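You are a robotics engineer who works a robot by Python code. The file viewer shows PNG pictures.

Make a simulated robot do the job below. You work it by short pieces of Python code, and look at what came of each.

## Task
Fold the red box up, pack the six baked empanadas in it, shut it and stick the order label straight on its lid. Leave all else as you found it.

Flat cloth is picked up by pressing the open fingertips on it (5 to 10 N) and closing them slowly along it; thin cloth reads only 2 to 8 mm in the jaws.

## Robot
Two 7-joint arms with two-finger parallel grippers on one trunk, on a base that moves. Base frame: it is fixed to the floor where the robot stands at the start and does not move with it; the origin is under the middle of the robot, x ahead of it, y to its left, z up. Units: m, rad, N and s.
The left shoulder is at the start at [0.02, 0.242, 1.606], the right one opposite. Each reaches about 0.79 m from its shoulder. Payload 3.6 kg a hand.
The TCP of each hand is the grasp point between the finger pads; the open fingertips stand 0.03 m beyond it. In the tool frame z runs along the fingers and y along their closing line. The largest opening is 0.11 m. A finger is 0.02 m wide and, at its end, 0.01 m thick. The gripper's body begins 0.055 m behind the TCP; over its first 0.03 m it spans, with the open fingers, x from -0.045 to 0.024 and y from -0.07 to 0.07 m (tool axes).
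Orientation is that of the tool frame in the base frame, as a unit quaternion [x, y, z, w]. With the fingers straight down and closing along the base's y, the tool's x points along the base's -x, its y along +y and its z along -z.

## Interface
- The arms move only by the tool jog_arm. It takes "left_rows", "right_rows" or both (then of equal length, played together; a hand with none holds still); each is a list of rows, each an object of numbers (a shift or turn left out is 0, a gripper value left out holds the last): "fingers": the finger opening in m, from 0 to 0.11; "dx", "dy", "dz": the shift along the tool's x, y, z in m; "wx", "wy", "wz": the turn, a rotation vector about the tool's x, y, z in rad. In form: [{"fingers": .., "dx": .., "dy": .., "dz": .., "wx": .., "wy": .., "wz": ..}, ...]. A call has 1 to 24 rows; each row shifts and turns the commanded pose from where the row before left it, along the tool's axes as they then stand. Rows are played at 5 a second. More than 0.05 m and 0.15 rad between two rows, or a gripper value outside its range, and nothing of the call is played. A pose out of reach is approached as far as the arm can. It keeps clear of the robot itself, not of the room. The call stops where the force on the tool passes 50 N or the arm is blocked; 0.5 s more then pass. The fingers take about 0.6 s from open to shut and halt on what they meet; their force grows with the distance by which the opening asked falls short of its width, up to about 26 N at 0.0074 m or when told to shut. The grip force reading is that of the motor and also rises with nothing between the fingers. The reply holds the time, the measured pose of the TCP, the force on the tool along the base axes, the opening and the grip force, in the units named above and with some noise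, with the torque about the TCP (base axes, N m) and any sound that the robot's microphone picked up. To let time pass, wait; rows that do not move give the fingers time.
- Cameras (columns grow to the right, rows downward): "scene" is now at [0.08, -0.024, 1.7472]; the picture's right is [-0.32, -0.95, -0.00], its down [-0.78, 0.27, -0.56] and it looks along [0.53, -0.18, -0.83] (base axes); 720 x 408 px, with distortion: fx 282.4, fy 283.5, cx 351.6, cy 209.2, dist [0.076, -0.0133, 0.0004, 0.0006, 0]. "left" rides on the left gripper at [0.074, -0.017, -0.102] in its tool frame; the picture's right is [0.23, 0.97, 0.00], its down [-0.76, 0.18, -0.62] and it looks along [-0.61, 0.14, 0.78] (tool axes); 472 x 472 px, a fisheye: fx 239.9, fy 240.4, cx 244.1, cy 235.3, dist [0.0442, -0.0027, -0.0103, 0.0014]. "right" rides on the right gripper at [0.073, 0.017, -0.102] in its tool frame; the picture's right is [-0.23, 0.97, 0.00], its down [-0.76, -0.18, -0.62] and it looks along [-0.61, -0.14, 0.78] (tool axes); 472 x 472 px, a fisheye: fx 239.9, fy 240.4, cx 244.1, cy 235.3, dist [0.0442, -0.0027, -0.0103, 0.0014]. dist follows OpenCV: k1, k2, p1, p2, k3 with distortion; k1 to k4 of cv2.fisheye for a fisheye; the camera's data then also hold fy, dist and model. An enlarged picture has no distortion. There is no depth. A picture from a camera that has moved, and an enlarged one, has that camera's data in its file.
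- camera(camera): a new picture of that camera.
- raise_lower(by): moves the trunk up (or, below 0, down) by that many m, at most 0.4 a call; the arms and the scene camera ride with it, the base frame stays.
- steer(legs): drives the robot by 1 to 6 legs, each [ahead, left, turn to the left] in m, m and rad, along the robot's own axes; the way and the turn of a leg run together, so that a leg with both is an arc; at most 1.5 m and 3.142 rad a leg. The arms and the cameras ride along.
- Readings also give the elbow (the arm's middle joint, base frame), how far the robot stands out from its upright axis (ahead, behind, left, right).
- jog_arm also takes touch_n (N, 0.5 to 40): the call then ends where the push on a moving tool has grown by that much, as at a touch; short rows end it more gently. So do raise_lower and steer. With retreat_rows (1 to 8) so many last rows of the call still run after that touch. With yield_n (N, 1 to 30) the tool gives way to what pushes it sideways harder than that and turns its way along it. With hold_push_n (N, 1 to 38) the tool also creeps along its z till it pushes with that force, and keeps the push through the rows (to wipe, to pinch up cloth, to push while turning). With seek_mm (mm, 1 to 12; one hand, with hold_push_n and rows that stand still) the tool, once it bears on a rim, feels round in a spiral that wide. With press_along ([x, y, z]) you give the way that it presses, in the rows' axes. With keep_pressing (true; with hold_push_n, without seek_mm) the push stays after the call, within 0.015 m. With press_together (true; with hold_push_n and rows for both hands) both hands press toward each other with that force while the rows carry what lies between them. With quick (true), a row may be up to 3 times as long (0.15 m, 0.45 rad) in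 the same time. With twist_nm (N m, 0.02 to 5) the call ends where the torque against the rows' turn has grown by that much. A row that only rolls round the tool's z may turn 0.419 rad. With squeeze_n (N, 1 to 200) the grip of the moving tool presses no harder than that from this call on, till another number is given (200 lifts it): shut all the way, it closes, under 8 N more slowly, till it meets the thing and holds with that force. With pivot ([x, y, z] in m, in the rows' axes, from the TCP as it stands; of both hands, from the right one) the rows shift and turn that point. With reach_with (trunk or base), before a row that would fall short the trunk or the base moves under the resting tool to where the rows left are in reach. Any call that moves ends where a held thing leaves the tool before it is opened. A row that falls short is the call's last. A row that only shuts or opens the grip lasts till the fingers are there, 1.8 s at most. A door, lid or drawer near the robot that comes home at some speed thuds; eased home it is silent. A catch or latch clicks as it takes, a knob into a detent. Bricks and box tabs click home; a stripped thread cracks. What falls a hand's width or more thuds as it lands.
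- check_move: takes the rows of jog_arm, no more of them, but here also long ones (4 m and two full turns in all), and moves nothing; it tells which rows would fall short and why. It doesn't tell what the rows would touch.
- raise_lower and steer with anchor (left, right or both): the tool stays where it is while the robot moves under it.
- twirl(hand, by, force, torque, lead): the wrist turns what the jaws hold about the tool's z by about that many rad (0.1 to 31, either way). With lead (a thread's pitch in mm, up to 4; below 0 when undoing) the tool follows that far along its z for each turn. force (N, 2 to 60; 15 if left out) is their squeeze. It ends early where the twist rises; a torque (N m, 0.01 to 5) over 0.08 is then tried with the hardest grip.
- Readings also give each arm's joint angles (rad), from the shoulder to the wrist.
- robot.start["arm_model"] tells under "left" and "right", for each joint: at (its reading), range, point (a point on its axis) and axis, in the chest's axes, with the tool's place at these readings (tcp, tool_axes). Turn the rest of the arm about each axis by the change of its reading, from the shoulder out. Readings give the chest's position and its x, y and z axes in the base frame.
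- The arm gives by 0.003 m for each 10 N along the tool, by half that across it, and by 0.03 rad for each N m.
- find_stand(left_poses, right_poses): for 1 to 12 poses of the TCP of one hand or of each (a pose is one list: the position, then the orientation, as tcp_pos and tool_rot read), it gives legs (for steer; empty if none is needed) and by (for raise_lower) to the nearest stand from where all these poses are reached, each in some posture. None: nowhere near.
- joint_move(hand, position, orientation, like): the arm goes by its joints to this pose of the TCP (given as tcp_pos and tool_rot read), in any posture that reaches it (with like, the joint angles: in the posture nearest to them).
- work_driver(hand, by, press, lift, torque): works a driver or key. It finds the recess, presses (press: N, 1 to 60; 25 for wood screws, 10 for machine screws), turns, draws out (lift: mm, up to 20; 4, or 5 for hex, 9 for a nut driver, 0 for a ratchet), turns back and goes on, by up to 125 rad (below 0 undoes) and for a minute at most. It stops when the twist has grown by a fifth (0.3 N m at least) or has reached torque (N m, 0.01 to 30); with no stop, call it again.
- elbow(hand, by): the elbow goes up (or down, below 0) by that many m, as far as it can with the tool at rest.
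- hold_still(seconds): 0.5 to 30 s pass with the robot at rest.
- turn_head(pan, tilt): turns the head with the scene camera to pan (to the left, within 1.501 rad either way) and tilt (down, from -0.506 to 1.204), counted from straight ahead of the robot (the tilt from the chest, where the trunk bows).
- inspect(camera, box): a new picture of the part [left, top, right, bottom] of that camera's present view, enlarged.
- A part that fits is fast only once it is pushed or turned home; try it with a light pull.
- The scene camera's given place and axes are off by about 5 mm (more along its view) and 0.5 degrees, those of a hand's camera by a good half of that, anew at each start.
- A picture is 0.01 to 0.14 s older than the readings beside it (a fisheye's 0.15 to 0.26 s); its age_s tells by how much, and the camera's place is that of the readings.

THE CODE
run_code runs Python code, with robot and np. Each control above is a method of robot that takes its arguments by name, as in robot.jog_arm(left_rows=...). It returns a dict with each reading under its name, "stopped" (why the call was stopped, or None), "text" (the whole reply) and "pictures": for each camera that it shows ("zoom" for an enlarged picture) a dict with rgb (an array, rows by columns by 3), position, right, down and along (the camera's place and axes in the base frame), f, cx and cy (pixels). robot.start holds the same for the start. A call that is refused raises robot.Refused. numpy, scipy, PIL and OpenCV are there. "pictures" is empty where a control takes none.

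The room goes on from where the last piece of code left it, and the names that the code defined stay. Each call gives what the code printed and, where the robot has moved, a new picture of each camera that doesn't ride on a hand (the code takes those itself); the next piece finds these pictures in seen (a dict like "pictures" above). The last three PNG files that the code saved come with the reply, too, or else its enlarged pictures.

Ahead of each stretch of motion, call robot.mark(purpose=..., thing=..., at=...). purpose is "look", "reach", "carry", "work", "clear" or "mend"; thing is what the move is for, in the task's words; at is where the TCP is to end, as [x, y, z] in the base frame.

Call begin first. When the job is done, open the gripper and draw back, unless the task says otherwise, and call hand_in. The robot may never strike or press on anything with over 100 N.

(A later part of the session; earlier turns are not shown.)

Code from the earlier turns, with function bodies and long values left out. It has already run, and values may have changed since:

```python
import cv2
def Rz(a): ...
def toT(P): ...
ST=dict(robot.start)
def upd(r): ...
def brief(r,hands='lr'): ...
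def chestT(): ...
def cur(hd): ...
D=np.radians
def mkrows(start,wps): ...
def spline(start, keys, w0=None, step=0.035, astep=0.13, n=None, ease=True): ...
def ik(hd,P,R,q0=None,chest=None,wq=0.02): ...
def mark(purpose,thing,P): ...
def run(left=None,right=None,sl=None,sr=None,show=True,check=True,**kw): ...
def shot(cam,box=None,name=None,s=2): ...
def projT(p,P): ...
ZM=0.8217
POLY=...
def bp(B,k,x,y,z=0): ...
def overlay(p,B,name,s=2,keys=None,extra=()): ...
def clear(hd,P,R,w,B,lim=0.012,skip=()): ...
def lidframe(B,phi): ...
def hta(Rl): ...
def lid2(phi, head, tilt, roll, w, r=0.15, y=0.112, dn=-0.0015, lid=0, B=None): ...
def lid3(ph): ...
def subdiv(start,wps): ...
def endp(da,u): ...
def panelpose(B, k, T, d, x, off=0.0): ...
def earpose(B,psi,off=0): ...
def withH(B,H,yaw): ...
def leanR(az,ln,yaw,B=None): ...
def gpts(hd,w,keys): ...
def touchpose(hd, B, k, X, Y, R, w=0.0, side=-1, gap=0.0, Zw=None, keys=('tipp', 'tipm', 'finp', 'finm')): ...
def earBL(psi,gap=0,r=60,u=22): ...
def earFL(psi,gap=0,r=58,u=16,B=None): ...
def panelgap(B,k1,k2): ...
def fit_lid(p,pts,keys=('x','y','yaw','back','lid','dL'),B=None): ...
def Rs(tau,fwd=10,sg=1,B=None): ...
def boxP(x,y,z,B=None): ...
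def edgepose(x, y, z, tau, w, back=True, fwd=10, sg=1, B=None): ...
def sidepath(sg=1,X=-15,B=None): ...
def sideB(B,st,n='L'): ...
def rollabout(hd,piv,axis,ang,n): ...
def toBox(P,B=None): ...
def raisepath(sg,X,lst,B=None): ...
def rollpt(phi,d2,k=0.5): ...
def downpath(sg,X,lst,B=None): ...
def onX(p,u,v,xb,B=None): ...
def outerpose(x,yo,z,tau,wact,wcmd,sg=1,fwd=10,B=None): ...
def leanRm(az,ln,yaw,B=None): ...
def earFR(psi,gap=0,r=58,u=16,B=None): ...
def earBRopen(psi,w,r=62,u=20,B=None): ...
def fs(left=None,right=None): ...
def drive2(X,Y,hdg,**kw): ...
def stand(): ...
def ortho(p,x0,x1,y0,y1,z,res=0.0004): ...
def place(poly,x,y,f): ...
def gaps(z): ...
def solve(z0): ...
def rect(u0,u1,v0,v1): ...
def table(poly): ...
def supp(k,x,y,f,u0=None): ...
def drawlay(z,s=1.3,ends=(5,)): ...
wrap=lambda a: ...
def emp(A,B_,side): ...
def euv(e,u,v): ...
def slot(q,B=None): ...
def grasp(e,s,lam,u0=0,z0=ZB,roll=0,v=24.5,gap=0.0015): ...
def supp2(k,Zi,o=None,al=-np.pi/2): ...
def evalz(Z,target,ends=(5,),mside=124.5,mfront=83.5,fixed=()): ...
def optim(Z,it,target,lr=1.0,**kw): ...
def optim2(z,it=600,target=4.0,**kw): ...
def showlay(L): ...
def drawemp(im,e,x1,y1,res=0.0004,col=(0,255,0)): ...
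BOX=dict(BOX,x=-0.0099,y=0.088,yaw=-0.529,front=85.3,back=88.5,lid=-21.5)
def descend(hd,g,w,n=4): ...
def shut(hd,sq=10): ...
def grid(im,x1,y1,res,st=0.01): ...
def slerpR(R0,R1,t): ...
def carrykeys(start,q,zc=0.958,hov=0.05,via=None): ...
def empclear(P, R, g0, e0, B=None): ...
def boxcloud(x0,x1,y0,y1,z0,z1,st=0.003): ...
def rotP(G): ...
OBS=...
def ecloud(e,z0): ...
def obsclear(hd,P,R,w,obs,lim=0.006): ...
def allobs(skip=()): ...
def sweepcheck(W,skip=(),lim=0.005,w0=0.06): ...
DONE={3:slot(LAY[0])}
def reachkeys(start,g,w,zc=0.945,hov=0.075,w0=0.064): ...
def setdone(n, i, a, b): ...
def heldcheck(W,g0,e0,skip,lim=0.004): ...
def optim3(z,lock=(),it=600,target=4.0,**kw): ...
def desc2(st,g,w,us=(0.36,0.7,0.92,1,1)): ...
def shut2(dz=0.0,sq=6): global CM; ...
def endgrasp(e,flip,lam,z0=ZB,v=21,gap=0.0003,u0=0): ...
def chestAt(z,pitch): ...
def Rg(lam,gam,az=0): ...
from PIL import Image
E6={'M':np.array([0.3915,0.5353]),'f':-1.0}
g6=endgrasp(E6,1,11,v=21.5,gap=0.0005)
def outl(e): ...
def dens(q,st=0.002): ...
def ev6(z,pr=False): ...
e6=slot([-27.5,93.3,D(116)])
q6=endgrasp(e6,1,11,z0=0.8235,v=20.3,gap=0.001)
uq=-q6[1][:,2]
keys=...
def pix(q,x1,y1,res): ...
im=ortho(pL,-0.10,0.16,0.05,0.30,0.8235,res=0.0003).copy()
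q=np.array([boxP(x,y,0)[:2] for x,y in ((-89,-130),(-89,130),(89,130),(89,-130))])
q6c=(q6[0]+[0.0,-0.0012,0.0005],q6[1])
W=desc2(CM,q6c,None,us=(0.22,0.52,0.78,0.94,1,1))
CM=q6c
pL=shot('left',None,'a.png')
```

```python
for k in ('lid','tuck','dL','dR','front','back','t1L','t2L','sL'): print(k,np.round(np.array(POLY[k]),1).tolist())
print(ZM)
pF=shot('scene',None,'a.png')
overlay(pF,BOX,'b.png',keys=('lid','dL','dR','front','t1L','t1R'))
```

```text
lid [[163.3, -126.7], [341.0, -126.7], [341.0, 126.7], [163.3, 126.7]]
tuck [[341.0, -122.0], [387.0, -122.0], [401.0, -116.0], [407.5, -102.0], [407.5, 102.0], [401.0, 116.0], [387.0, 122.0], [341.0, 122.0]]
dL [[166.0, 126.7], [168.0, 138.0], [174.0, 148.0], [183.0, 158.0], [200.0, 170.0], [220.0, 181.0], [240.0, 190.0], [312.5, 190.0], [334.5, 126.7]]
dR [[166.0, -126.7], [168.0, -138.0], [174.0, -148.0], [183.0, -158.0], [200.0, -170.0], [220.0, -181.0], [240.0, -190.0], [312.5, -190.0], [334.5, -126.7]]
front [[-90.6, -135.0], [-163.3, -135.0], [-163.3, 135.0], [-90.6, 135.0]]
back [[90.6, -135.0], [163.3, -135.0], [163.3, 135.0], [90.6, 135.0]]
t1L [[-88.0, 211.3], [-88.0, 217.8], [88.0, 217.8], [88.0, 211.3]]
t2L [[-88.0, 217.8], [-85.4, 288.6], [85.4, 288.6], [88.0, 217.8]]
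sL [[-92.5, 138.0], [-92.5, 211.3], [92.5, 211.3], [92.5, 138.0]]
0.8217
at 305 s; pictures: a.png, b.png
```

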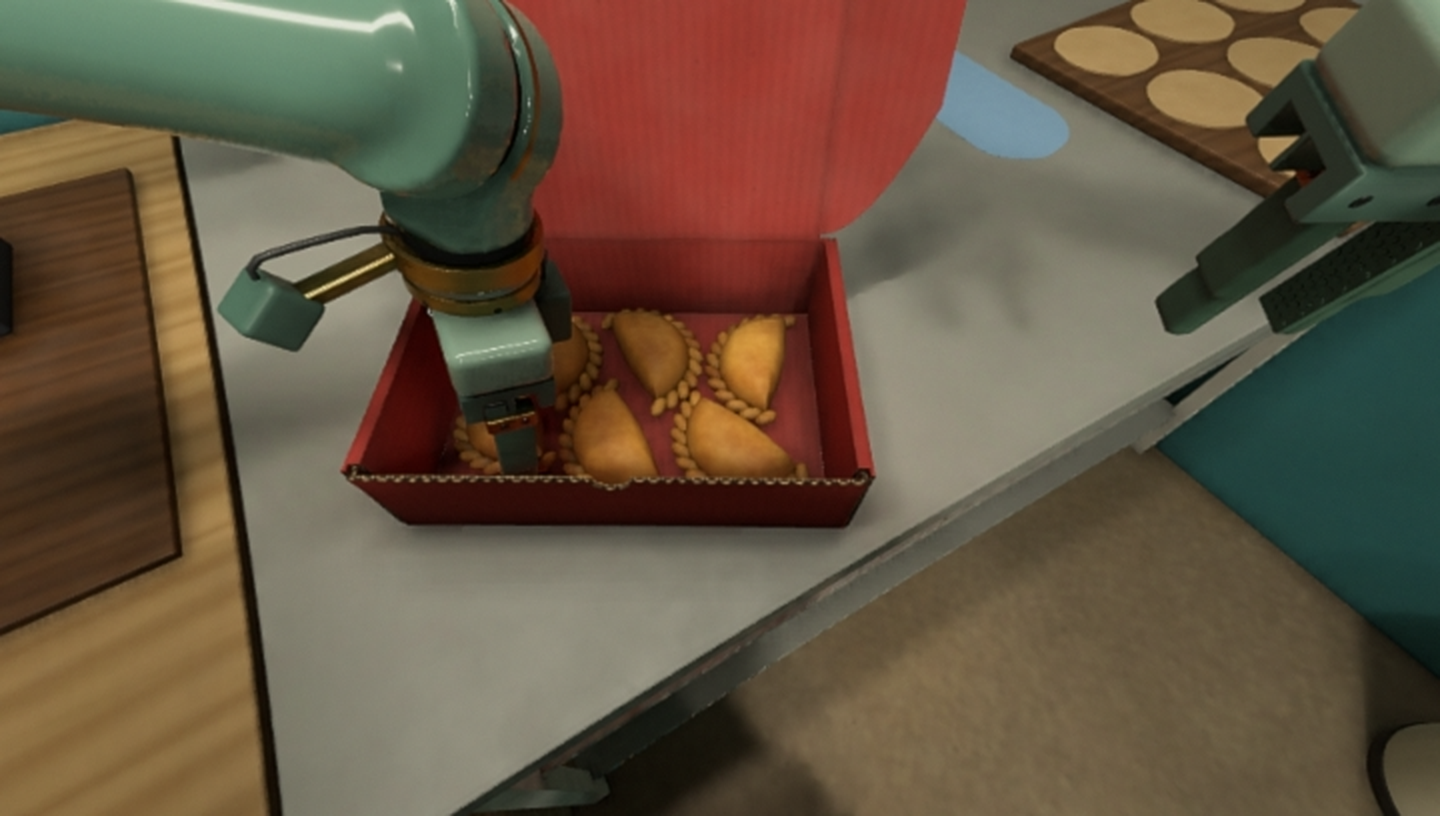

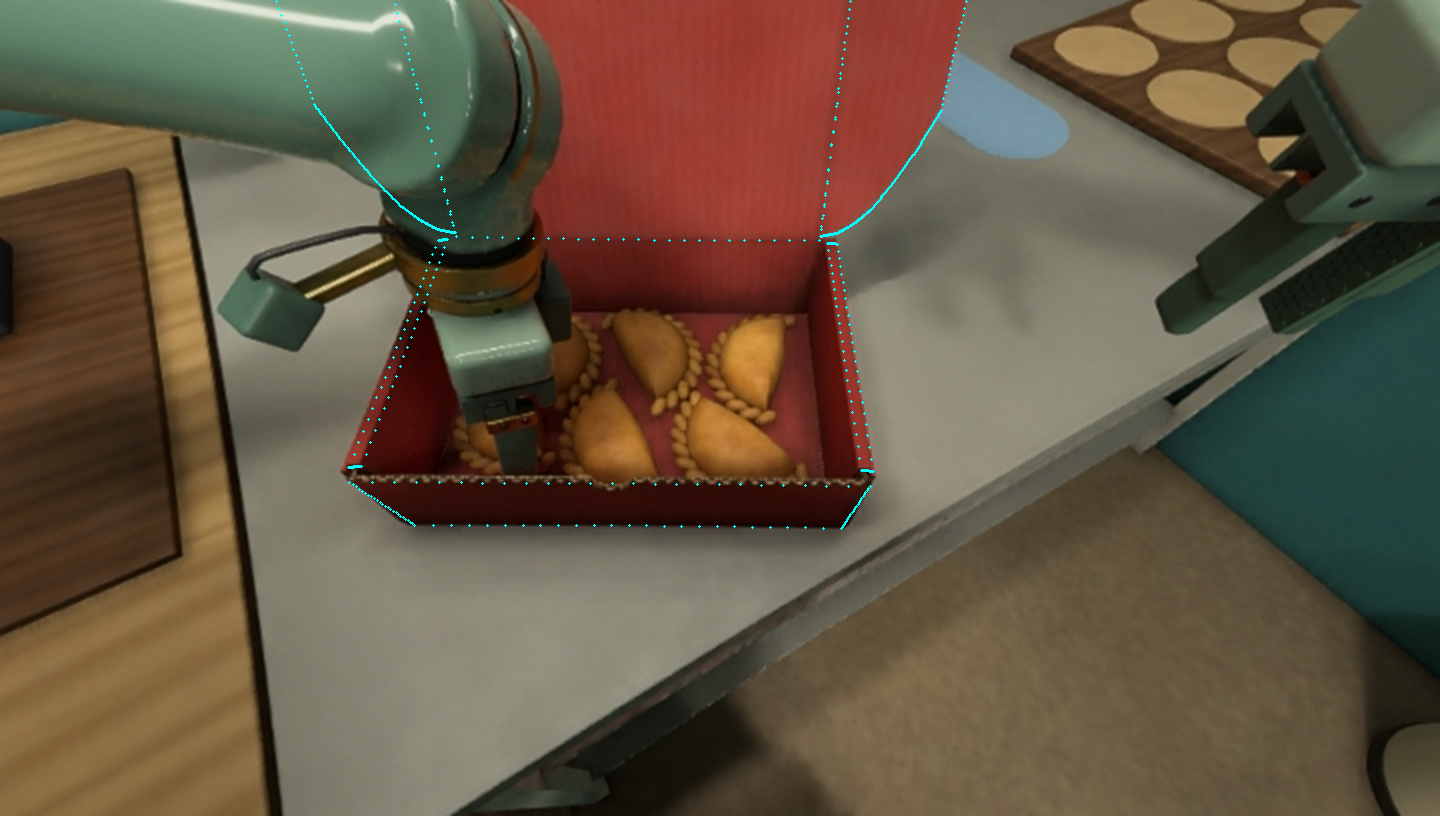

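```python
def flapose(sg,B,a,d,psi,cam=1,off=0.0):
    # TCP at (a,d) on the dust flap; cam=1: camera on the outer/lower side
    z=np.array([-np.sin(D(psi)),-sg*np.cos(D(psi)),0]);x=cam*np.array([-np.cos(D(psi)),sg*np.sin(D(psi)),0])
    T=np.array([163.3+a,sg*(126.7+d),0])+30*z
    return panelpose(B,'dL' if sg>0 else 'dR',T,z,x,off)
SKB=('base','back','eBL','eBR','eFL','eFR')
res_=[]
for cam in (1,-1):
  for psi in (40,45,50,55,60,65):
    for a,d in ((95,55),(105,50),(105,58),(115,50),(115,58),(125,50),(125,58),(135,52)):
        row=[]
        for th in (35,42):
            m=99
            for tau in (54,62):
                for phi,t_ in ((60,2),(80,2),(92,2),(92,th)):
                    B=dict(BOX,lid=t_,dL=phi,tuck=tau);g=flapose(1,B,a,d,psi,cam)
                    c=clear('left',g[0],g[1],0.012,B,0.03,skip=SKB+('dL','dR','sR','t1R','t2R'))
                    if c and c[0][0]<m: m=c[0][0];wh=c[0][1:]
            row.append((m,wh))
        res_.append((row[0][0],row[1][0],cam,psi,a,d,row[0][1],row[1][1]))
for r_ in sorted(res_,key=lambda r:-r[1])[:14]: print(r_)
print()
for r_ in sorted(res_,key=lambda r:-r[0])[:10]: print(r_)
```

```text
(21.9, 18.7, -1, 50, 125, 58, ('body', 'tuck'), ('pack', 'front'))
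(20.5, 18.0, -1, 40, 135, 52, ('tipp', 'lid'), ('pack', 'sL'))
(19.7, 16.7, -1, 45, 125, 50, ('tipp', 'lid'), ('pack', 't1L'))
(16.2, 16.2, -1, 45, 135, 52, ('body', 'tuck'), ('body', 'tuck'))
(16.0, 16.0, -1, 55, 125, 58, ('body', 'tuck'), ('body', 'tuck'))
(15.8, 15.8, 1, 50, 105, 58, ('pack', 'tuck'), ('pack', 'tuck'))
(15.8, 15.8, -1, 50, 125, 50, ('body', 'tuck'), ('body', 'tuck'))
(15.5, 15.5, 1, 45, 115, 58, ('pack', 'tuck'), ('pack', 'tuck'))
(15.9, 15.0, 1, 40, 115, 58, ('cam', 'front'), ('cam', 'front'))
(14.2, 14.2, 1, 40, 125, 58, ('pack', 'tuck'), ('pack', 'tuck'))
(15.5, 13.1, 1, 45, 105, 58, ('cam', 'front'), ('cam', 'front'))
(12.6, 12.6, -1, 50, 115, 50, ('cam', 'tuck'), ('cam', 'tuck'))
(27.5, 12.5, -1, 45, 125, 58, ('body', 'tuck'), ('pack', 'sL'))
(12.0, 12.0, -1, 55, 115, 58, ('cam', 'tuck'), ('cam', 'tuck'))

(27.5, 12.5, -1, 45, 125, 58, ('body', 'tuck'), ('pack', 'sL'))
(26.6, 6.4, -1, 40, 125, 58, ('tipp', 'lid'), ('pack', 'sL'))
(22.9, 4.2, -1, 45, 115, 58, ('cam', 'tuck'), ('pack', 'sL'))
(21.9, 18.7, -1, 50, 125, 58, ('body', 'tuck'), ('pack', 'front'))
(20.5, 18.0, -1, 40, 135, 52, ('tipp', 'lid'), ('pack', 'sL'))
(20.2, -1.6, -1, 40, 115, 58, ('pack', 't1L'), ('pack', 't1L'))
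(19.7, 16.7, -1, 45, 125, 50, ('tipp', 'lid'), ('pack', 't1L'))
(18.6, 11.2, -1, 40, 125, 50, ('tipp', 'lid'), ('pack', 't1L'))
(18.5, 3.5, -1, 40, 115, 50, ('tipp', 'lid'), ('pack', 't1L'))
(17.8, 9.0, -1, 45, 115, 50, ('cam', 'tuck'), ('pack', 't1L'))
at 305 s; pictures: none, as the robot has not moved
```

```python
def chestZ(z): return chestAt(z,0.0698+(1.2924-z)*0.9925)
print(chestZ(1.0258)[0],chestT()[0])
def tuckpose(B,Y=50,s=52,off=0.0): return panelpose(B,'tuck',[341+s-30,Y,0],[-1,0,0],[0,1,0],off)
def hookpose(th,pitch,w,Y=50,gap=0.0,B=None,back=14.5):
    B=dict(B or BOX,lid=th);E=bp(B,'tuck',407.5,Y,0)
    b=Rz(B['yaw'])@np.array([-np.cos(D(pitch)),0,np.sin(D(pitch))]);x=Rz(B['yaw'])@np.array([0,1,0.]);z=-b;R=np.array([x,np.cross(z,x),z]).T
    c=Rz(B['yaw'])@np.array([np.sin(D(pitch)),0,np.cos(D(pitch))])
    return E-b*back/1000-c*(w/2-0.0015-gap),R
PA=[hookpose(-21.5,66.5,0.07,gap=0.008,back=-42),hookpose(-21.5,66.5,0.07),hookpose(0,66.5,0.04),tuckpose(dict(BOX,lid=25)),tuckpose(dict(BOX,lid=14,tuck=40)),tuckpose(dict(BOX,lid=4,tuck=80)),tuckpose(dict(BOX,lid=-2,tuck=110)),tuckpose(dict(BOX,lid=3,tuck=75))]
def PB(sg,a=108,d=57,psi=48): return [flapose(sg,dict(BOX,lid=3),a,d,psi,off=0.06)]+[flapose(sg,dict(BOX,lid=t,dL=f,dR=f),a,d,psi) for t,f in ((3,0),(3,30),(3,60),(3,92),(22,92),(42,92))]+[flapose(sg,dict(BOX,lid=42,dL=90,dR=90),a,d,psi,off=0.05)]
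np.set_printoptions(precision=3,suppress=True,linewidth=200)
for zc in (1.29,1.22):
    ch=chestZ(zc);print('chest',zc)
    q=np.array([0.771,0.016,-0.988,1.152,0.929,-1.847,0.8])
    for g in PA+PB(1):
        q,e,el=ik('left',g[0],g[1],q,ch);print(' L',toBox(g[0]),q,round(e,4),el)
    q=np.array([0.649,0.766,-0.745,2.07,1.634,-2.203,1.676])
    for g in PB(-1):
        q,e,el=ik('right',g[0],g[1],q,ch);print(' R',toBox(g[0]),q,round(e,4),el)
```

```text
[-0.3388  0.2193  1.0258] [-0.3351  0.2111  1.0237]
chest 1.29
 L [147.8  50.  325.8] [ 1.267  0.163 -0.791  1.307  1.447 -2.244 -0.065] 0.0 [-0.004  0.341  1.194]
 L [163.   50.  270.8] [ 1.207  0.157 -0.837  1.216  1.284 -2.02  -0.218] 0.0 [-0.011  0.342  1.175]
 L [ 87.7  50.  296.1] [ 1.206  0.325 -0.951  1.634  1.595 -2.27   0.191] 0.0 [0.006 0.39  1.176]
 L [  0.9  50.  283.3] [ 1.212  0.475 -1.108  2.008  1.761 -2.339  0.546] 0.0 [0.015 0.433 1.18 ]
 L [ 12.8  50.  277.8] [ 1.131  0.556 -1.304  2.209  0.992 -2.087  0.506] 0.0 [0.008 0.462 1.158]
 L [ 33.2  50.  257. ] [ 1.145  0.568 -1.697  2.093  0.176 -1.899  0.726] 0.0 [0.005 0.467 1.152]
 L [ 53.5  50.  235.3] [ 1.097  0.465 -1.87   1.745 -0.289 -1.951  1.042] 0.0 [-0.008  0.441  1.13 ]
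 L [ 37.3  50.  262.5] [ 1.236  0.57  -1.709  2.119  0.366 -1.903  0.729] 0.0 [0.015 0.462 1.175]
 L [ 85.6 223.8 225.1] [ 0.953  0.656 -0.556  1.166  2.21  -1.955 -0.68 ] 0.0 [-0.003  0.511  1.145]
 L [ 89.7 183.7 180.6] [ 0.91   0.554 -0.572  1.115  2.091 -1.867 -0.77 ] 0.0 [-0.011  0.484  1.124]
 L [ 61.2 176.1 179.9] [ 0.572  0.655 -0.405  1.652  1.666 -1.492 -0.251] 0.0 [-0.061  0.547  1.078]
 L [ 40.3 155.2 179.3] [ 0.354  0.495 -0.3    1.981  1.083 -1.534  0.415] 0.0 [-0.117  0.533  1.029]
 L [ 32.7 124.7 179.1] [ 0.292  0.139 -0.345  2.051  0.495 -1.821  0.963] 0.0 [-0.178  0.445  0.992]
 L [  1.3 124.7 153.9] [ 0.062  0.335 -0.503  2.118 -0.027 -1.235  1.077] 0.0 [-0.213  0.529  0.989]
 L [-21.  124.7 117.8] [-0.03   0.448 -0.676  1.918 -0.893 -0.891  1.722] 0.0 [-0.224  0.569  0.999]
 L [-70.6 126.7 124.3] [-0.163  0.518 -0.69   2.05  -0.957 -0.928  1.745] 0.0 [-0.246  0.604  1.011]
 R [  88.5 -223.8  225.2] [ 0.833  0.287 -0.202  1.297  1.934 -2.246 -0.393] 0.0001 [-0.361 -0.142  1.091]
 R [  89.7 -183.7  180.6] [ 0.782  0.186 -0.21   1.239  1.743 -2.109 -0.53 ] 0.0 [-0.35  -0.112  1.074]
 R [  61.2 -176.1  179.9] [ 0.485  0.116 -0.125  1.722  1.332 -1.906 -0.117] 0.0 [-0.403 -0.06   1.016]
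 R [  40.3 -155.2  179.3] [ 0.299 -0.066 -0.191  1.969  0.743 -1.779  0.28 ] 0.0 [-0.42   0.017  0.992]
 R [  32.7 -124.7  179.1] [ 0.243 -0.268 -0.37   1.92   0.082 -1.733  0.81 ] 0.0 [-0.404  0.085  1.   ]
 R [   1.3 -124.7  153.9] [ 0.059 -0.009 -0.593  1.981 -0.296 -1.258  1.02 ] 0.0 [-0.49   0.05   0.977]
 R [ -21.  -124.7  117.8] [ 0.038  0.188 -0.808  1.785 -0.975 -1.023  1.686] 0.0 [-0.528  0.006  0.978]
 R [ -70.6 -126.7  124.3] [-0.077  0.25  -0.854  1.919 -1.019 -1.064  1.674] 0.0 [-0.568  0.008  0.982]
chest 1.22
 L [147.8  50.  325.8] [ 1.488  0.204 -0.837  1.383  1.76  -2.46   0.177] 0.0 [0.03  0.335 1.168]
 L [163.   50.  270.8] [ 1.385  0.197 -0.843  1.347  1.547 -2.276  0.009] 0.0 [0.023 0.336 1.136]
 L [ 87.7  50.  296.1] [ 1.495  0.384 -1.042  1.712  1.905 -2.376  0.399] 0.0 [0.046 0.386 1.167]
 L [  0.9  50.  283.3] [ 1.564  0.514 -1.195  2.076  2.055 -2.357  0.712] 0.0 [0.054 0.423 1.186]
 L [ 12.8  50.  277.8] [ 1.422  0.55  -1.292  2.322  1.38  -2.33   0.739] 0.0 [0.048 0.437 1.145]
 L [ 33.2  50.  257. ] [ 1.455  0.571 -1.757  2.294  0.522 -2.16   0.871] 0.0 [0.047 0.444 1.141]
 L [ 53.5  50.  235.3] [ 1.414  0.488 -2.005  2.016  0.034 -2.213  1.118] 0.0 [0.04  0.423 1.121]
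 L [ 37.3  50.  262.5] [ 1.559  0.57  -1.762  2.302  0.711 -2.13   0.89 ] 0.0 [0.053 0.44  1.169]
 L [ 85.6 223.8 225.1] [ 1.114  0.8   -0.647  1.368  2.378 -1.96  -0.5  ] 0.0 [0.025 0.534 1.107]
 L [ 89.7 183.7 180.6] [ 1.044  0.706 -0.657  1.363  2.251 -1.875 -0.563] 0.0 [0.019 0.511 1.081]
 L [ 61.2 176.1 179.9] [ 0.757  0.839 -0.503  1.844  1.797 -1.488 -0.048] 0.0 [-0.018  0.571  1.053]
 L [ 40.3 155.2 179.3] [ 0.599  0.744 -0.453  2.165  1.263 -1.603  0.735] 0.0 [-0.045  0.562  1.015]
 L [ 32.7 124.7 179.1] [ 0.555  0.335 -0.496  2.234  0.891 -2.224  1.412] 0.0 [-0.088  0.457  0.954]
 L [  1.3 124.7 153.9] [ 0.389  0.602 -0.759  2.355  0.253 -1.682  1.486] 0.0 [-0.102  0.547  0.962]
 L [-21.  124.7 117.8] [ 0.301  0.722 -1.026  2.21  -0.512 -1.389  1.865] 0.0 [-0.116  0.586  0.972]
 L [-70.6 126.7 124.3] [ 0.196  0.792 -1.07   2.338 -0.593 -1.45   1.879] 0.0 [-0.132  0.615  0.981]
 R [  88.5 -223.8  225.2] [ 0.943  0.29  -0.145  1.488  2.195 -2.538  0.004] 0.0 [-0.335 -0.159  1.029]
 R [  89.7 -183.7  180.6] [ 0.86   0.14  -0.1    1.471  1.965 -2.486 -0.118] 0.0 [-0.322 -0.116  1.004]
 R [  61.2 -176.1  179.9] [ 0.61   0.027 -0.037  1.914  1.522 -2.318  0.2  ] 0.0 [-0.356 -0.058  0.953]
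 R [  40.3 -155.2  179.3] [ 0.452 -0.094 -0.199  2.152  0.93  -2.163  0.538] 0.0 [-0.374  0.001  0.931]
 R [  32.7 -124.7  179.1] [ 0.42  -0.237 -0.459  2.095  0.31  -2.15   1.035] 0.0 [-0.361  0.053  0.936]
 R [   1.3 -124.7  153.9] [ 0.28   0.105 -0.754  2.204 -0.053 -1.703  1.221] 0.0 [-0.448 -0.011  0.911]
 R [ -21.  -124.7  117.8] [ 0.251  0.333 -1.017  2.067 -0.639 -1.407  1.659] 0.0 [-0.494 -0.06   0.918]
 R [ -70.6 -126.7  124.3] [ 0.155  0.384 -1.083  2.192 -0.705 -1.463  1.645] 0.0 [-0.528 -0.058  0.919]
at 305 s; pictures: none, as the robot has not moved
```

```python
P0=CM[0]+[0,0,-0.002];R0=CM[1];up=-R0[:,2]
mark('carry','empanada',q6[0])
r=run(left=[(P0,R0,None),(P0,R0,0.092),(P0,R0,0.102),(P0,R0,0.102),(P0,R0,0.102)],sl=CM);CM=(P0,R0)
pL=shot('left',None,'a.png')
print(ST['left_width'])
```

```text
t=305.8 stopped=None
left P=[0.014 0.173 0.856] z=[ 0.01   0.191 -0.982] y=[ 0.997 -0.078 -0.005] F=[ 0.4 -0.4  0.1] T=[0.01 0.   0.02] w=0.1027 g=0.0
right P=[-0.195 -0.139  0.986] z=[ 0.144 -0.077 -0.987] y=[0.503 0.864 0.006] F=[ 0.3  0.5 -0.1] T=[-0.02  0.01  0.03] w=0.0342 g=0.1
left joints allow a turn about the tool's z of: [4.712, -2.793]
stops so far: 1
0.1027
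at 306 s; pictures: scene, a.png
```

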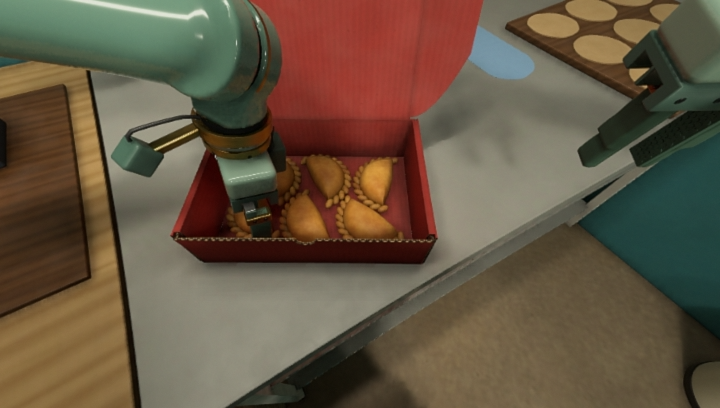

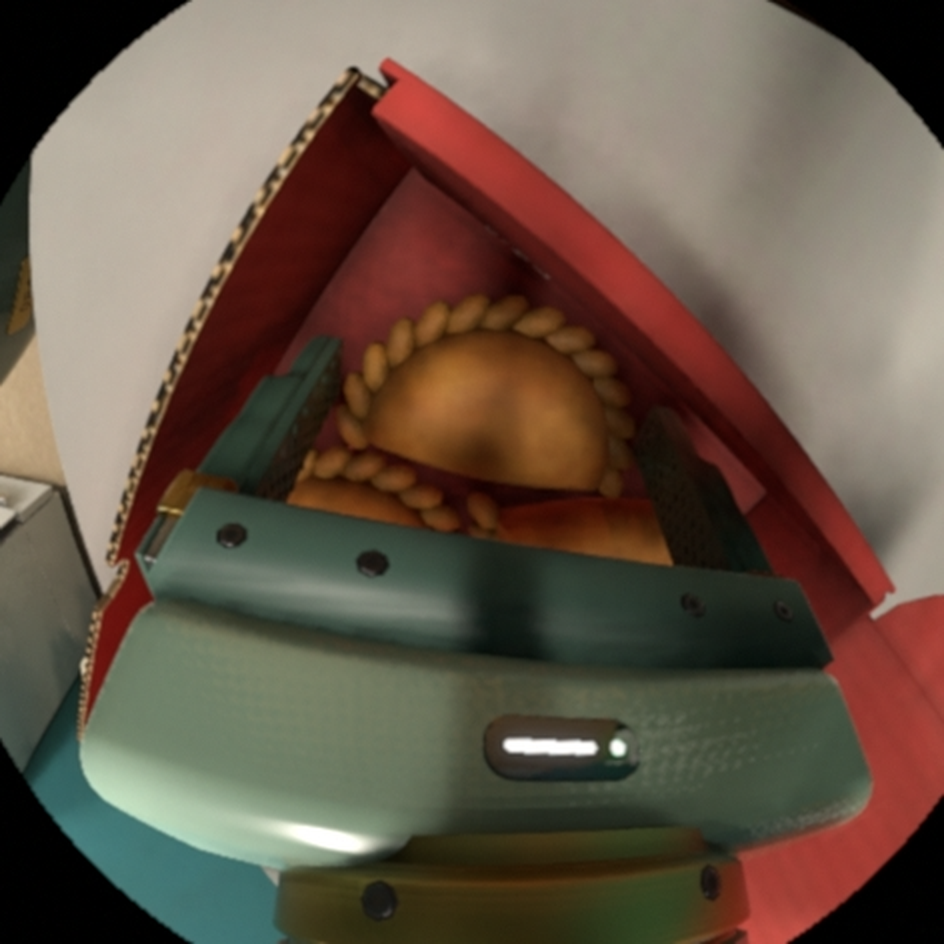

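```python
W=[(P0+up*0.006,R0,0.102),(P0+up*0.02,R0,0.102),(P0+up*0.045,R0,0.10),(P0+up*0.062,R0,0.085)]
mark('clear','empanada',W[-1][0]+[0,0,0.26])
r=run(left=W,sl=CM);CM=W[-1][:2]
r=upd(robot.raise_lower(by=0.265,anchor='right'));brief(r)
print(ST['chest position'],ST['left_joint angles'],ST['right_joint angles'],toT(ST['left_elbow']),toT(ST['right_elbow']),stand())
pS=shot('scene',[230,55,430,275],'a.png')
pT=shot('scene',[255,165,405,270],'b.png')
pL=shot('left',None,'c.png')
```

```text
t=307.7 stopped=None
left P=[0.011 0.161 0.915] z=[ 0.015  0.187 -0.982] y=[ 0.997 -0.077  0.   ] F=[-0.3  0.1  0.8] T=[-0.    0.01 -0.02] w=0.0866 g=0.2
right P=[-0.195 -0.139  0.986] z=[ 0.145 -0.08  -0.986] y=[0.503 0.864 0.004] F=[-1.   1.2 -0.4] T=[ 0.01  0.   -0.01] w=0.0342 g=0.0
left joints allow a turn about the tool's z of: [4.363, -2.793]
stops so far: 1
t=312.7 stopped=None
left P=[0.011 0.161 1.181] z=[ 0.013  0.194 -0.981] y=[ 0.997 -0.074 -0.002] F=[ 0.6 -0.  -0.7] T=[ 0.   -0.02  0.02] w=0.0855 g=0.0
right P=[-0.195 -0.139  0.985] z=[ 0.145 -0.08  -0.986] y=[0.503 0.864 0.004] F=[ 0.  -0.1  0.6] T=[-0.01 -0.   -0.02] w=0.0342 g=0.0
stops so far: 1
[0.2126, -0.033, 1.2871] [2.126, 0.408, -1.957, 1.667, 2.611, -1.897, 0.609] [0.766, 0.838, -0.885, 2.08, 1.646, -2.093, 1.684] [0.003 0.411 1.413] [-0.486 -0.23   1.127] (array([-0.435,  0.275]), np.float64(-29.76515745704627))
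at 313 s; pictures: scene, a.png, b.png, c.png
```

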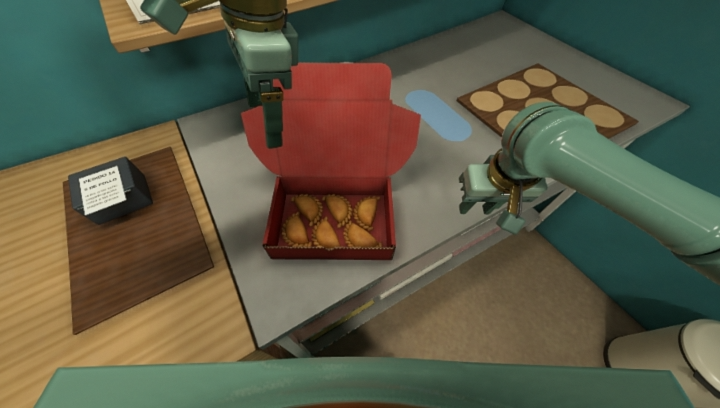

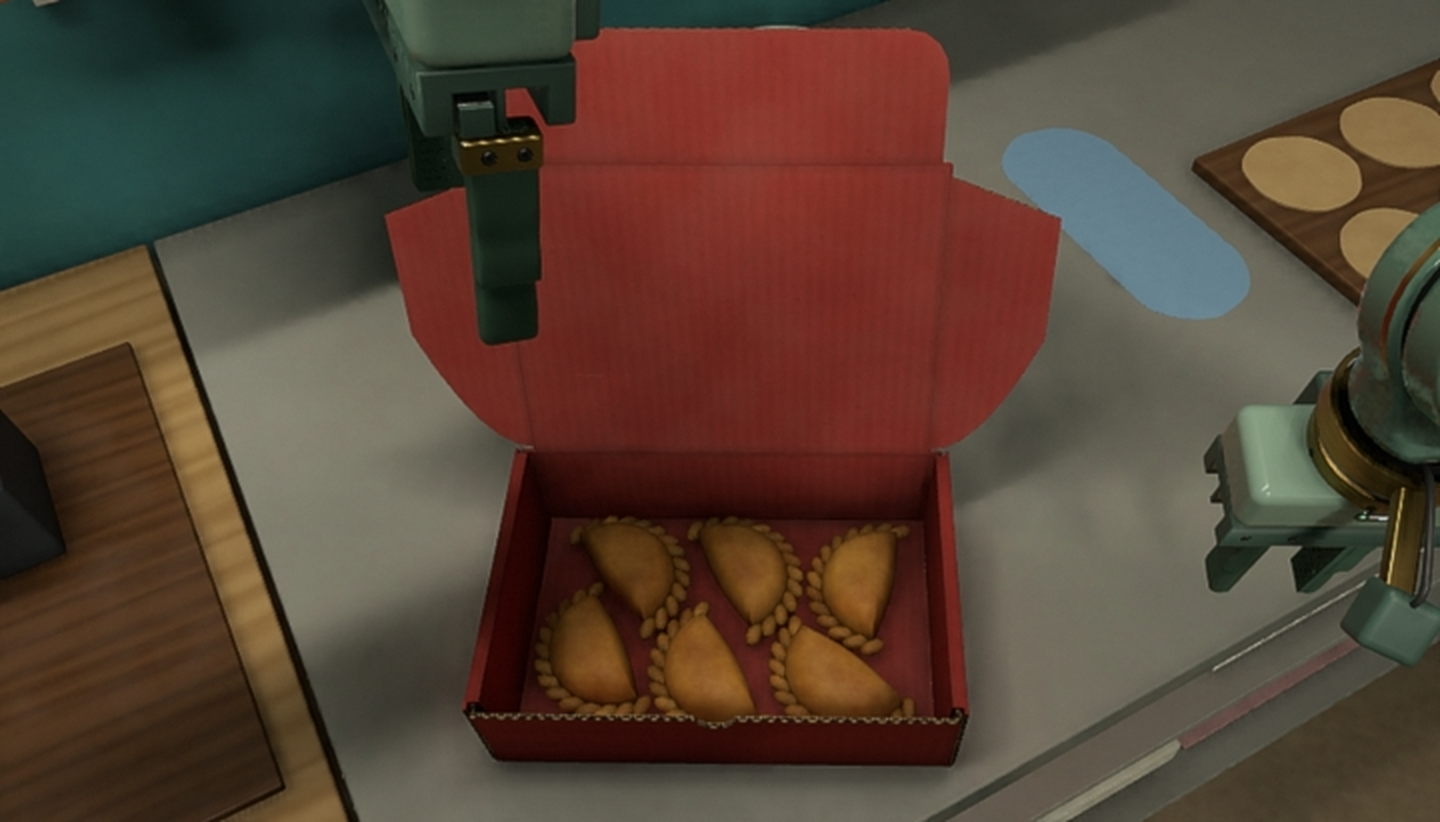

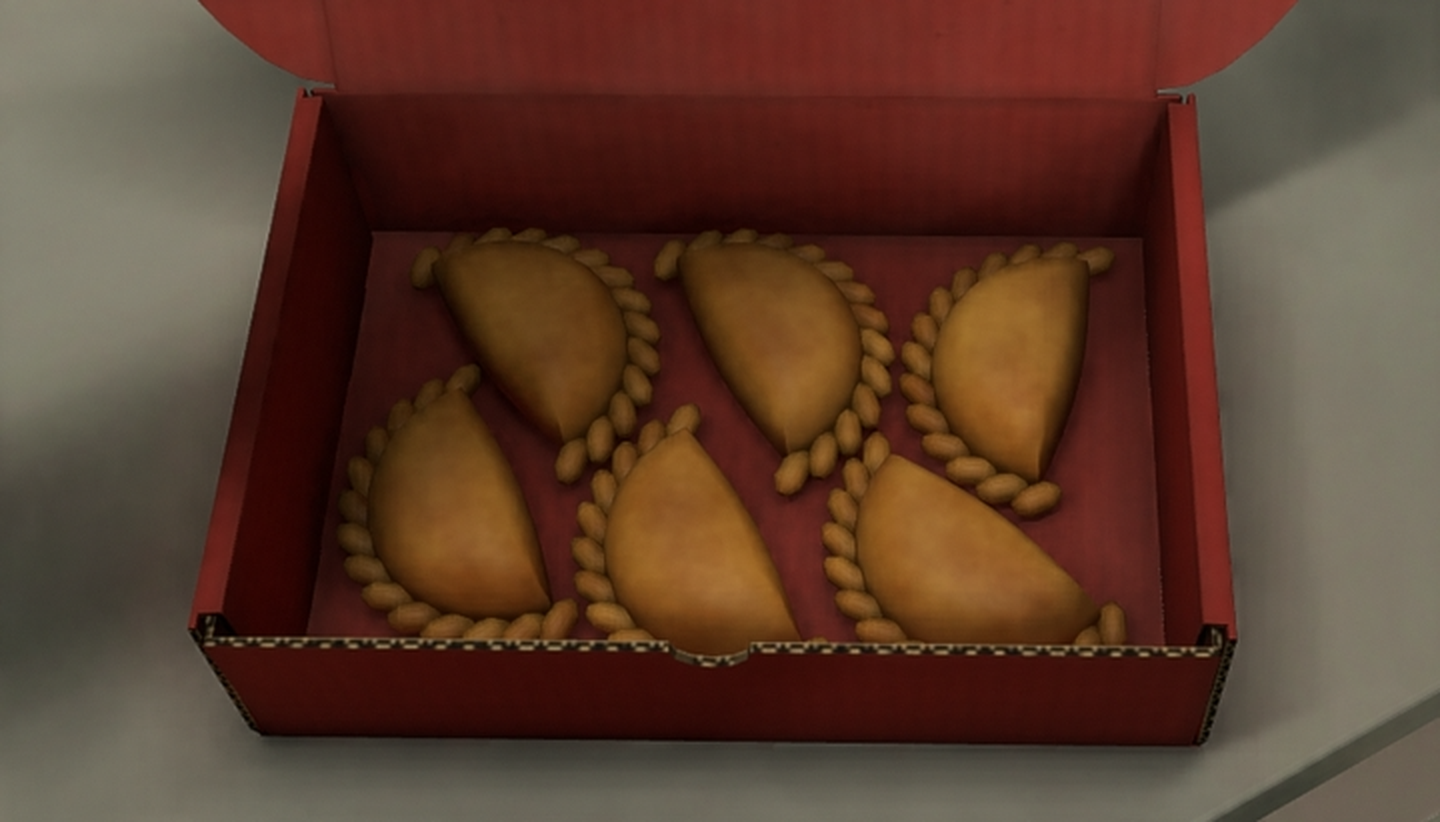

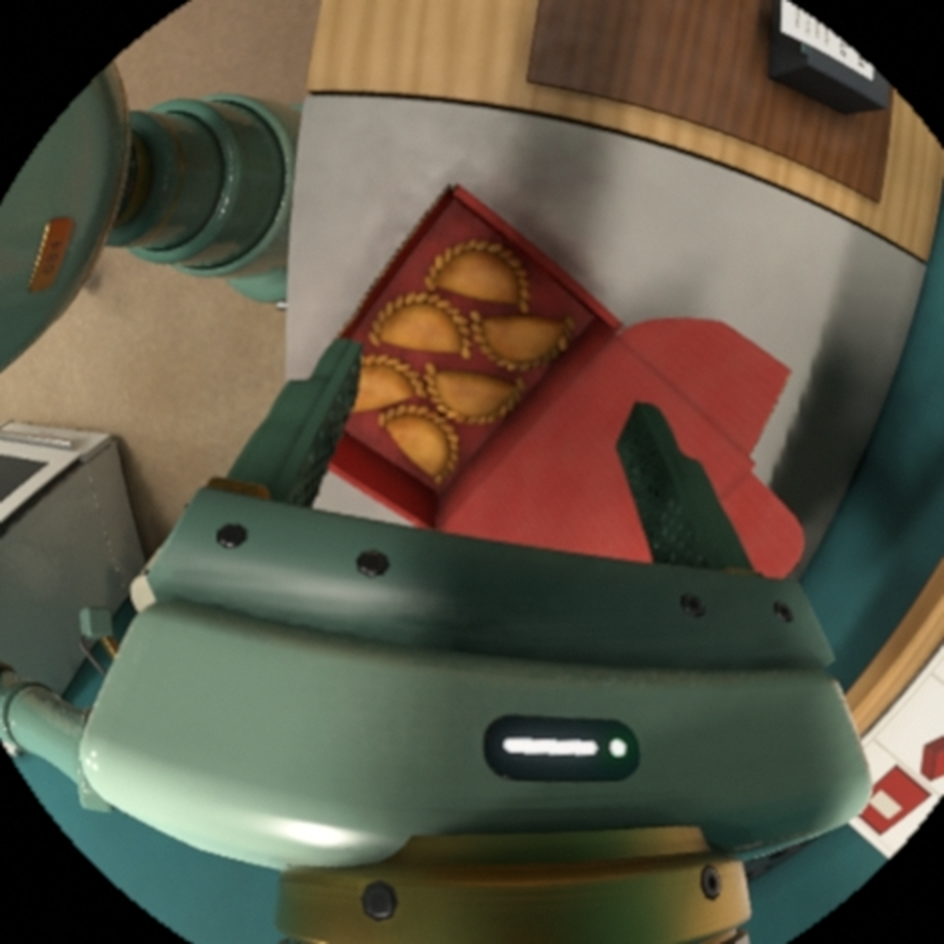

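```python
def orthoB(p,x0,x1,y0,y1,z,res=0.3,B=None):
    B=B or BOX
    xs=np.arange(x1,x0,-res);ys=np.arange(y1,y0,-res);XX,YY=np.meshgrid(xs,ys,indexing='ij')
    P=np.array([B['x'],B['y'],ZM])+(np.c_[XX.ravel(),YY.ravel(),np.full(XX.size,z)]/1000)@Rz(B['yaw']).T
    uv=projT(p,P).reshape(len(xs),len(ys),2).astype(np.float32)
    return cv2.remap(p['rgb'],uv[...,0],uv[...,1],cv2.INTER_CUBIC).copy()
pLz=shot('left',[160,80,320,270])
im=orthoB(pLz,-110,110,-150,150,6,0.25)
for (xa,ya) in ((89,130),(84,125)):
    cv2.rectangle(im,(int((150-ya)/0.25),int((110-xa)/0.25)),(int((150+ya)/0.25),int((110+xa)/0.25)),(0,255,255),1)
Image.fromarray(im).save('a.png')
overlay(pS,BOX,'b.png',keys=('lid','tuck','dL','dR','front','t1L','t1R'))
overlay(pL,BOX,'c.png',keys=('lid','tuck','dL','dR','front','t1L','t1R'))
```

```text
at 313 s; pictures: a.png, b.png, c.png
```

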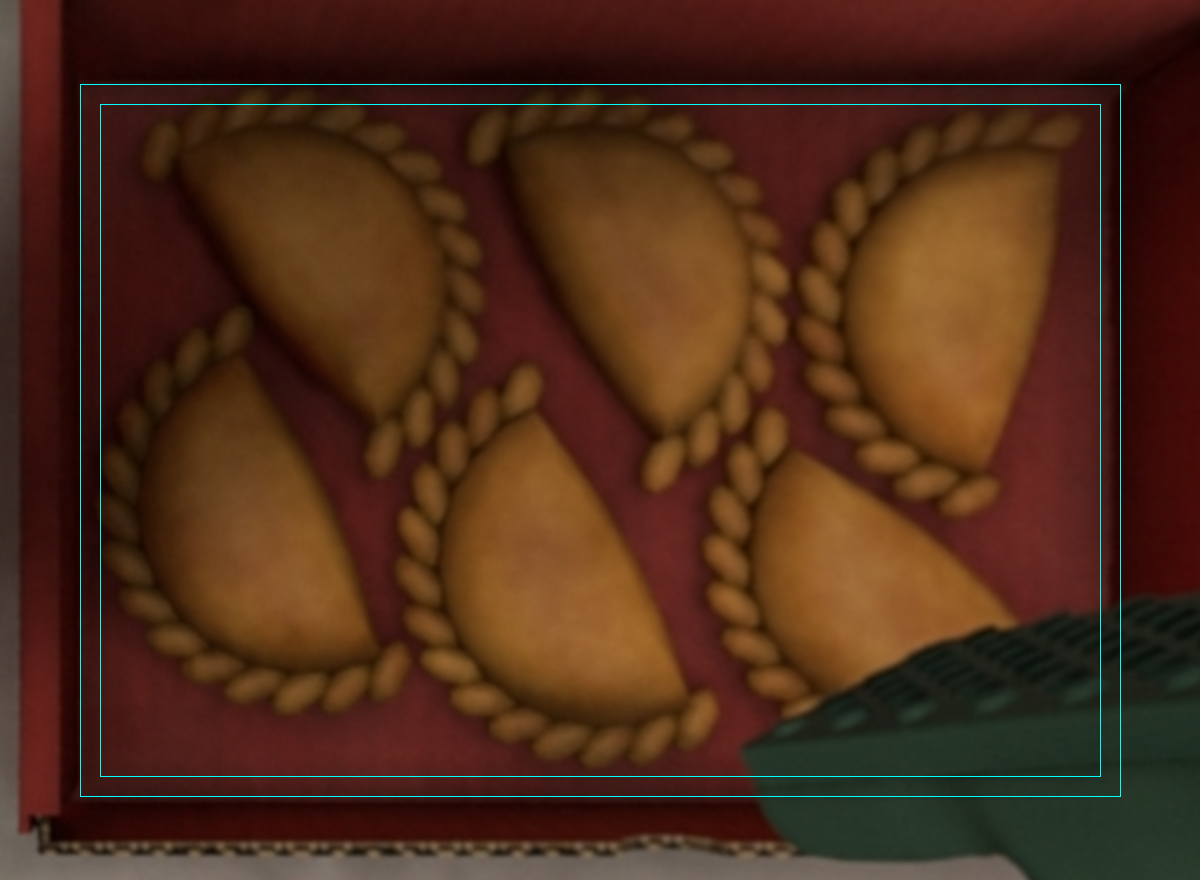

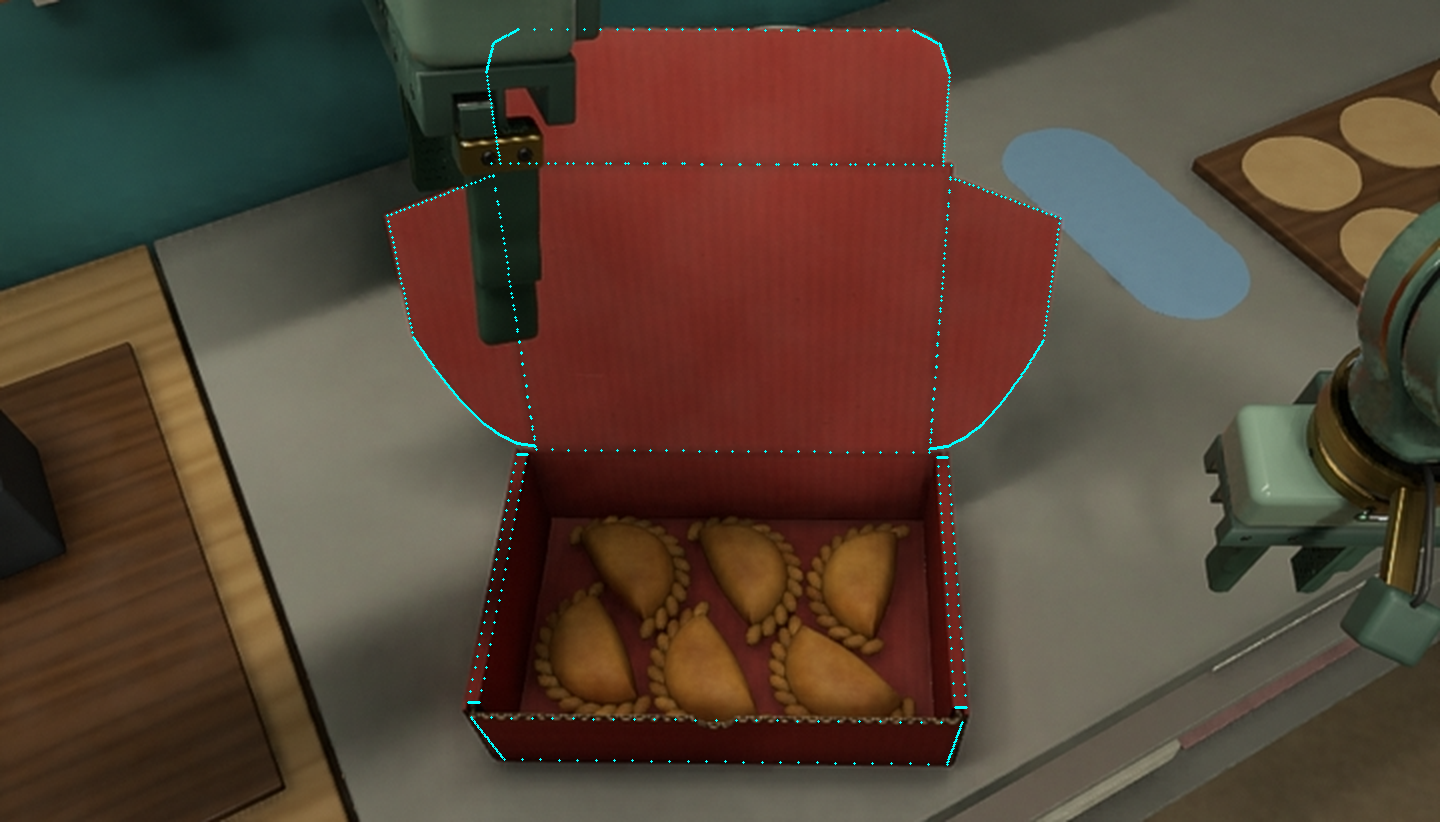

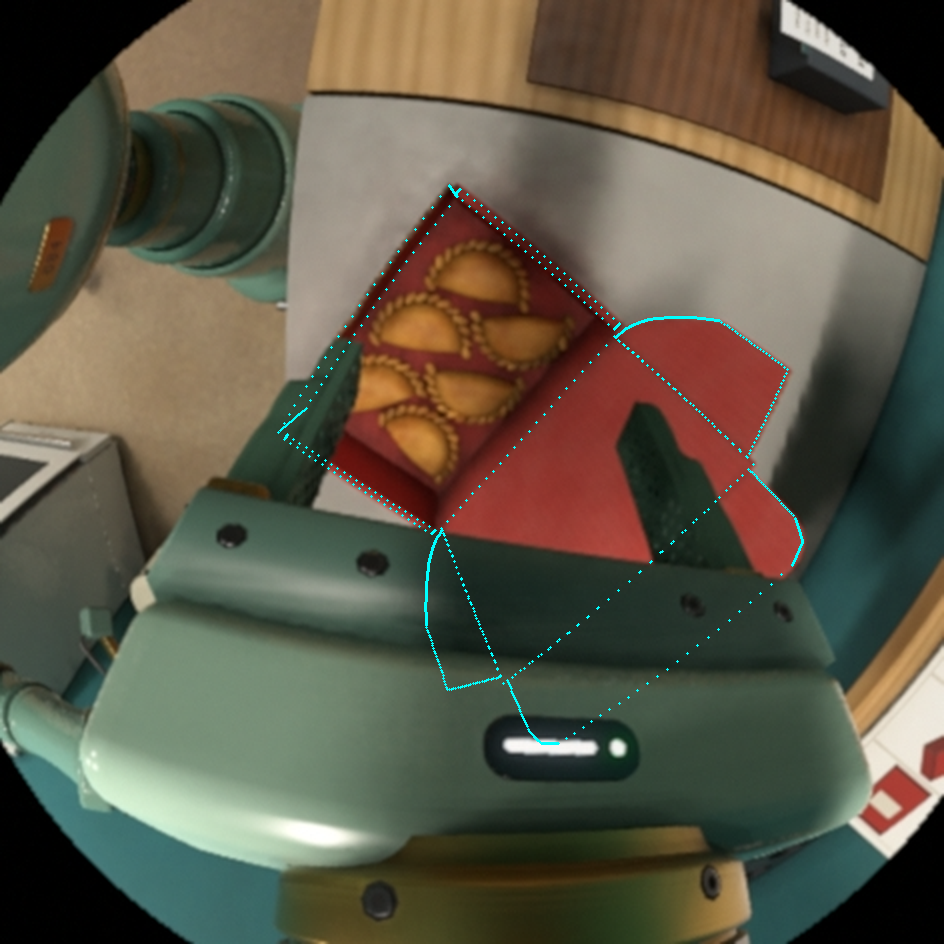

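```python
setD=None
DONE[6]=dict(e6)
CM=cur('left')
YT=45
a0=hookpose(-21.5,66.5,0.07,Y=YT,gap=0.010,back=-50);a1=hookpose(-21.5,66.5,0.07,Y=YT,gap=0.008,back=-15);a2=hookpose(-21.5,66.5,0.07,Y=YT,gap=0.004)
WA=spline(CM,[(a0[0]+boxP(-22,12,8)-boxP(0,0,0),slerpR(CM[1],a0[1],0.92),0.071),(a1[0],a1[1],0.07),(a2[0],a2[1],0.07)],w0=0.085,step=0.033,astep=0.11)
print(len(WA))
for w_ in WA: print(toBox(w_[0]),clear('left',w_[0],w_[1],w_[2],BOX,0.02)[:2],obsclear('left',w_[0],w_[1],w_[2],{'shelf':OBS['shelf']},0.04)[:1])
def wpull(th): lag=D(25-th);return min(0.07,0.045*np.tan(lag)+0.003/np.cos(lag)+0.013)
WP=[hookpose(th,66.5,wpull(th),Y=YT)+(wpull(th),) for th in (-20,-16,-10,-4,2,8,14,19,23,25)]
tw=[(23,7),(20.5,17),(18,27),(15.5,37),(13,47),(10.5,57),(8,67),(6,76),(4,85),(2,94),(0,102),(-1,107),(-1,108)]
WT=[tuckpose(dict(BOX,lid=t,tuck=u),Y=YT) for t,u in tw]
for (t,u),g in zip(tw,WT): print(t,u,clear('left',g[0],g[1],0.003,dict(BOX,lid=t,tuck=u),0.03,skip=('tuck',))[:2])
print(robot.check_move(left_rows=mkrows(CM,WA[::3]+[WA[-1]]+WP[1::3]+[WP[-1]]+WT[::2]))['text'])
```

```text
10
[ -2.5  73.8 359.1] [] []
[ 23.   72.9 358.2] [] []
[ 47.3  70.9 356.3] [] []
[ 70.6  68.  353.4] [] []
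[ 92.8  64.2 349.6] [] []
[114.   59.6 344.8] [] []
[134.9  53.5 335.5] [] []
[154.4  45.9 309.6] [(7.5, 'tipp', 'tuck'), (17.2, 'finp', 'tuck')] []
[163.7  44.6 286.2] [(6.8, 'finp', 'tuck'), (10.6, 'tipp', 'tuck')] []
[166.6  45.  272.4] [(4.0, 'finp', 'tuck'), (10.7, 'tipm', 'lid')] []
23 7 [(20.6, 'tipm', 'lid'), (20.6, 'tipp', 'lid')]
20.5 17 [(20.6, 'tipm', 'lid'), (20.6, 'tipp', 'lid')]
18 27 [(20.6, 'tipm', 'lid'), (20.6, 'tipp', 'lid')]
15.5 37 [(20.6, 'tipm', 'lid'), (20.6, 'tipp', 'lid')]
13 47 [(20.6, 'tipm', 'lid'), (20.6, 'tipp', 'lid')]
10.5 57 [(20.6, 'tipm', 'lid'), (20.6, 'tipp', 'lid')]
8 67 [(20.6, 'tipm', 'lid'), (20.6, 'tipp', 'lid')]
6 76 [(20.6, 'tipm', 'lid'), (20.6, 'tipp', 'lid')]
4 85 [(20.6, 'tipm', 'lid'), (20.6, 'tipp', 'lid')]
2 94 [(19.7, 'tipm', 'lid'), (20.6, 'tipp', 'lid')]
0 102 [(17.7, 'tipm', 'lid'), (20.4, 'tipp', 'lid')]
-1 107 [(16.2, 'tipm', 'lid'), (20.0, 'tipp', 'lid')]
-1 108 [(15.9, 'tipm', 'lid'), (19.9, 'tipp', 'lid')]
every row is in reach
at 313 s; pictures: scene
```

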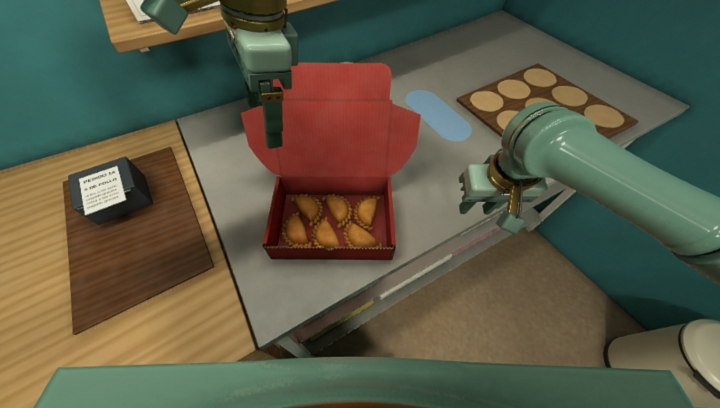

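```python
a0=hookpose(-21.5,66.5,0.075,Y=YT,gap=0.015,back=-48);a1=hookpose(-21.5,66.5,0.075,Y=YT,gap=0.012,back=-15);a2=hookpose(-21.5,66.5,0.075,Y=YT,gap=0.005)
WA=spline(CM,[(a0[0]+boxP(-18,8,5)-boxP(0,0,0),slerpR(CM[1],a0[1],0.95),0.076),(a1[0],a1[1],0.075),(a2[0],a2[1],0.075)],w0=0.085,step=0.03,astep=0.11)
for w_ in WA[-5:]: print(toBox(w_[0]),clear('left',w_[0],w_[1],w_[2],BOX,0.02)[:2])
mark('reach','tuck flap of the red box',a2[0])
r=run(left=WA,sl=CM,squeeze_n=200,touch_n=None) if False else run(left=WA,sl=CM,squeeze_n=200);CM=a2
print(ST['left_joint angles'],toT(ST['left_elbow']),toBox(cur('left')[0]),toBox(CM[0]))
pS=shot('scene',[230,25,430,275],'a.png')
pL=shot('left',None,'b.png')
```

```text
[120.6  55.4 341.8] []
[140.5  50.6 332.2] []
[157.8  45.3 307.4] [(12.3, 'tipp', 'tuck'), (17.5, 'finp', 'tuck')]
[163.9  44.9 285. ] [(9.0, 'finp', 'tuck'), (12.9, 'tipp', 'tuck')]
[165.3  45.  271.8] [(5.0, 'finp', 'tuck'), (13.4, 'tipm', 'lid')]
t=315.3 stopped=None
left P=[0.155 0.043 1.094] z=[ 0.347 -0.201 -0.916] y=[ 0.79  -0.464  0.401] F=[-0.4  0.5 -0.7] T=[-0.02 -0.02 -0.01] w=0.0749 g=0.0
right P=[-0.195 -0.139  0.986] z=[ 0.145 -0.08  -0.986] y=[0.503 0.864 0.004] F=[ 0.8 -0.3  0.1] T=[ 0.02 -0.01  0.  ] w=0.0342 g=0.0
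left joints allow a turn about the tool's z of: [2.793, -3.491]
stops so far: 1
[1.679, 0.3, -1.693, 1.218, 1.723, -1.459, -0.175] [0.021 0.362 1.294] [164.8  44.2 272.2] [165.3  45.  271.8]
at 315 s; pictures: scene, a.png, b.png
```

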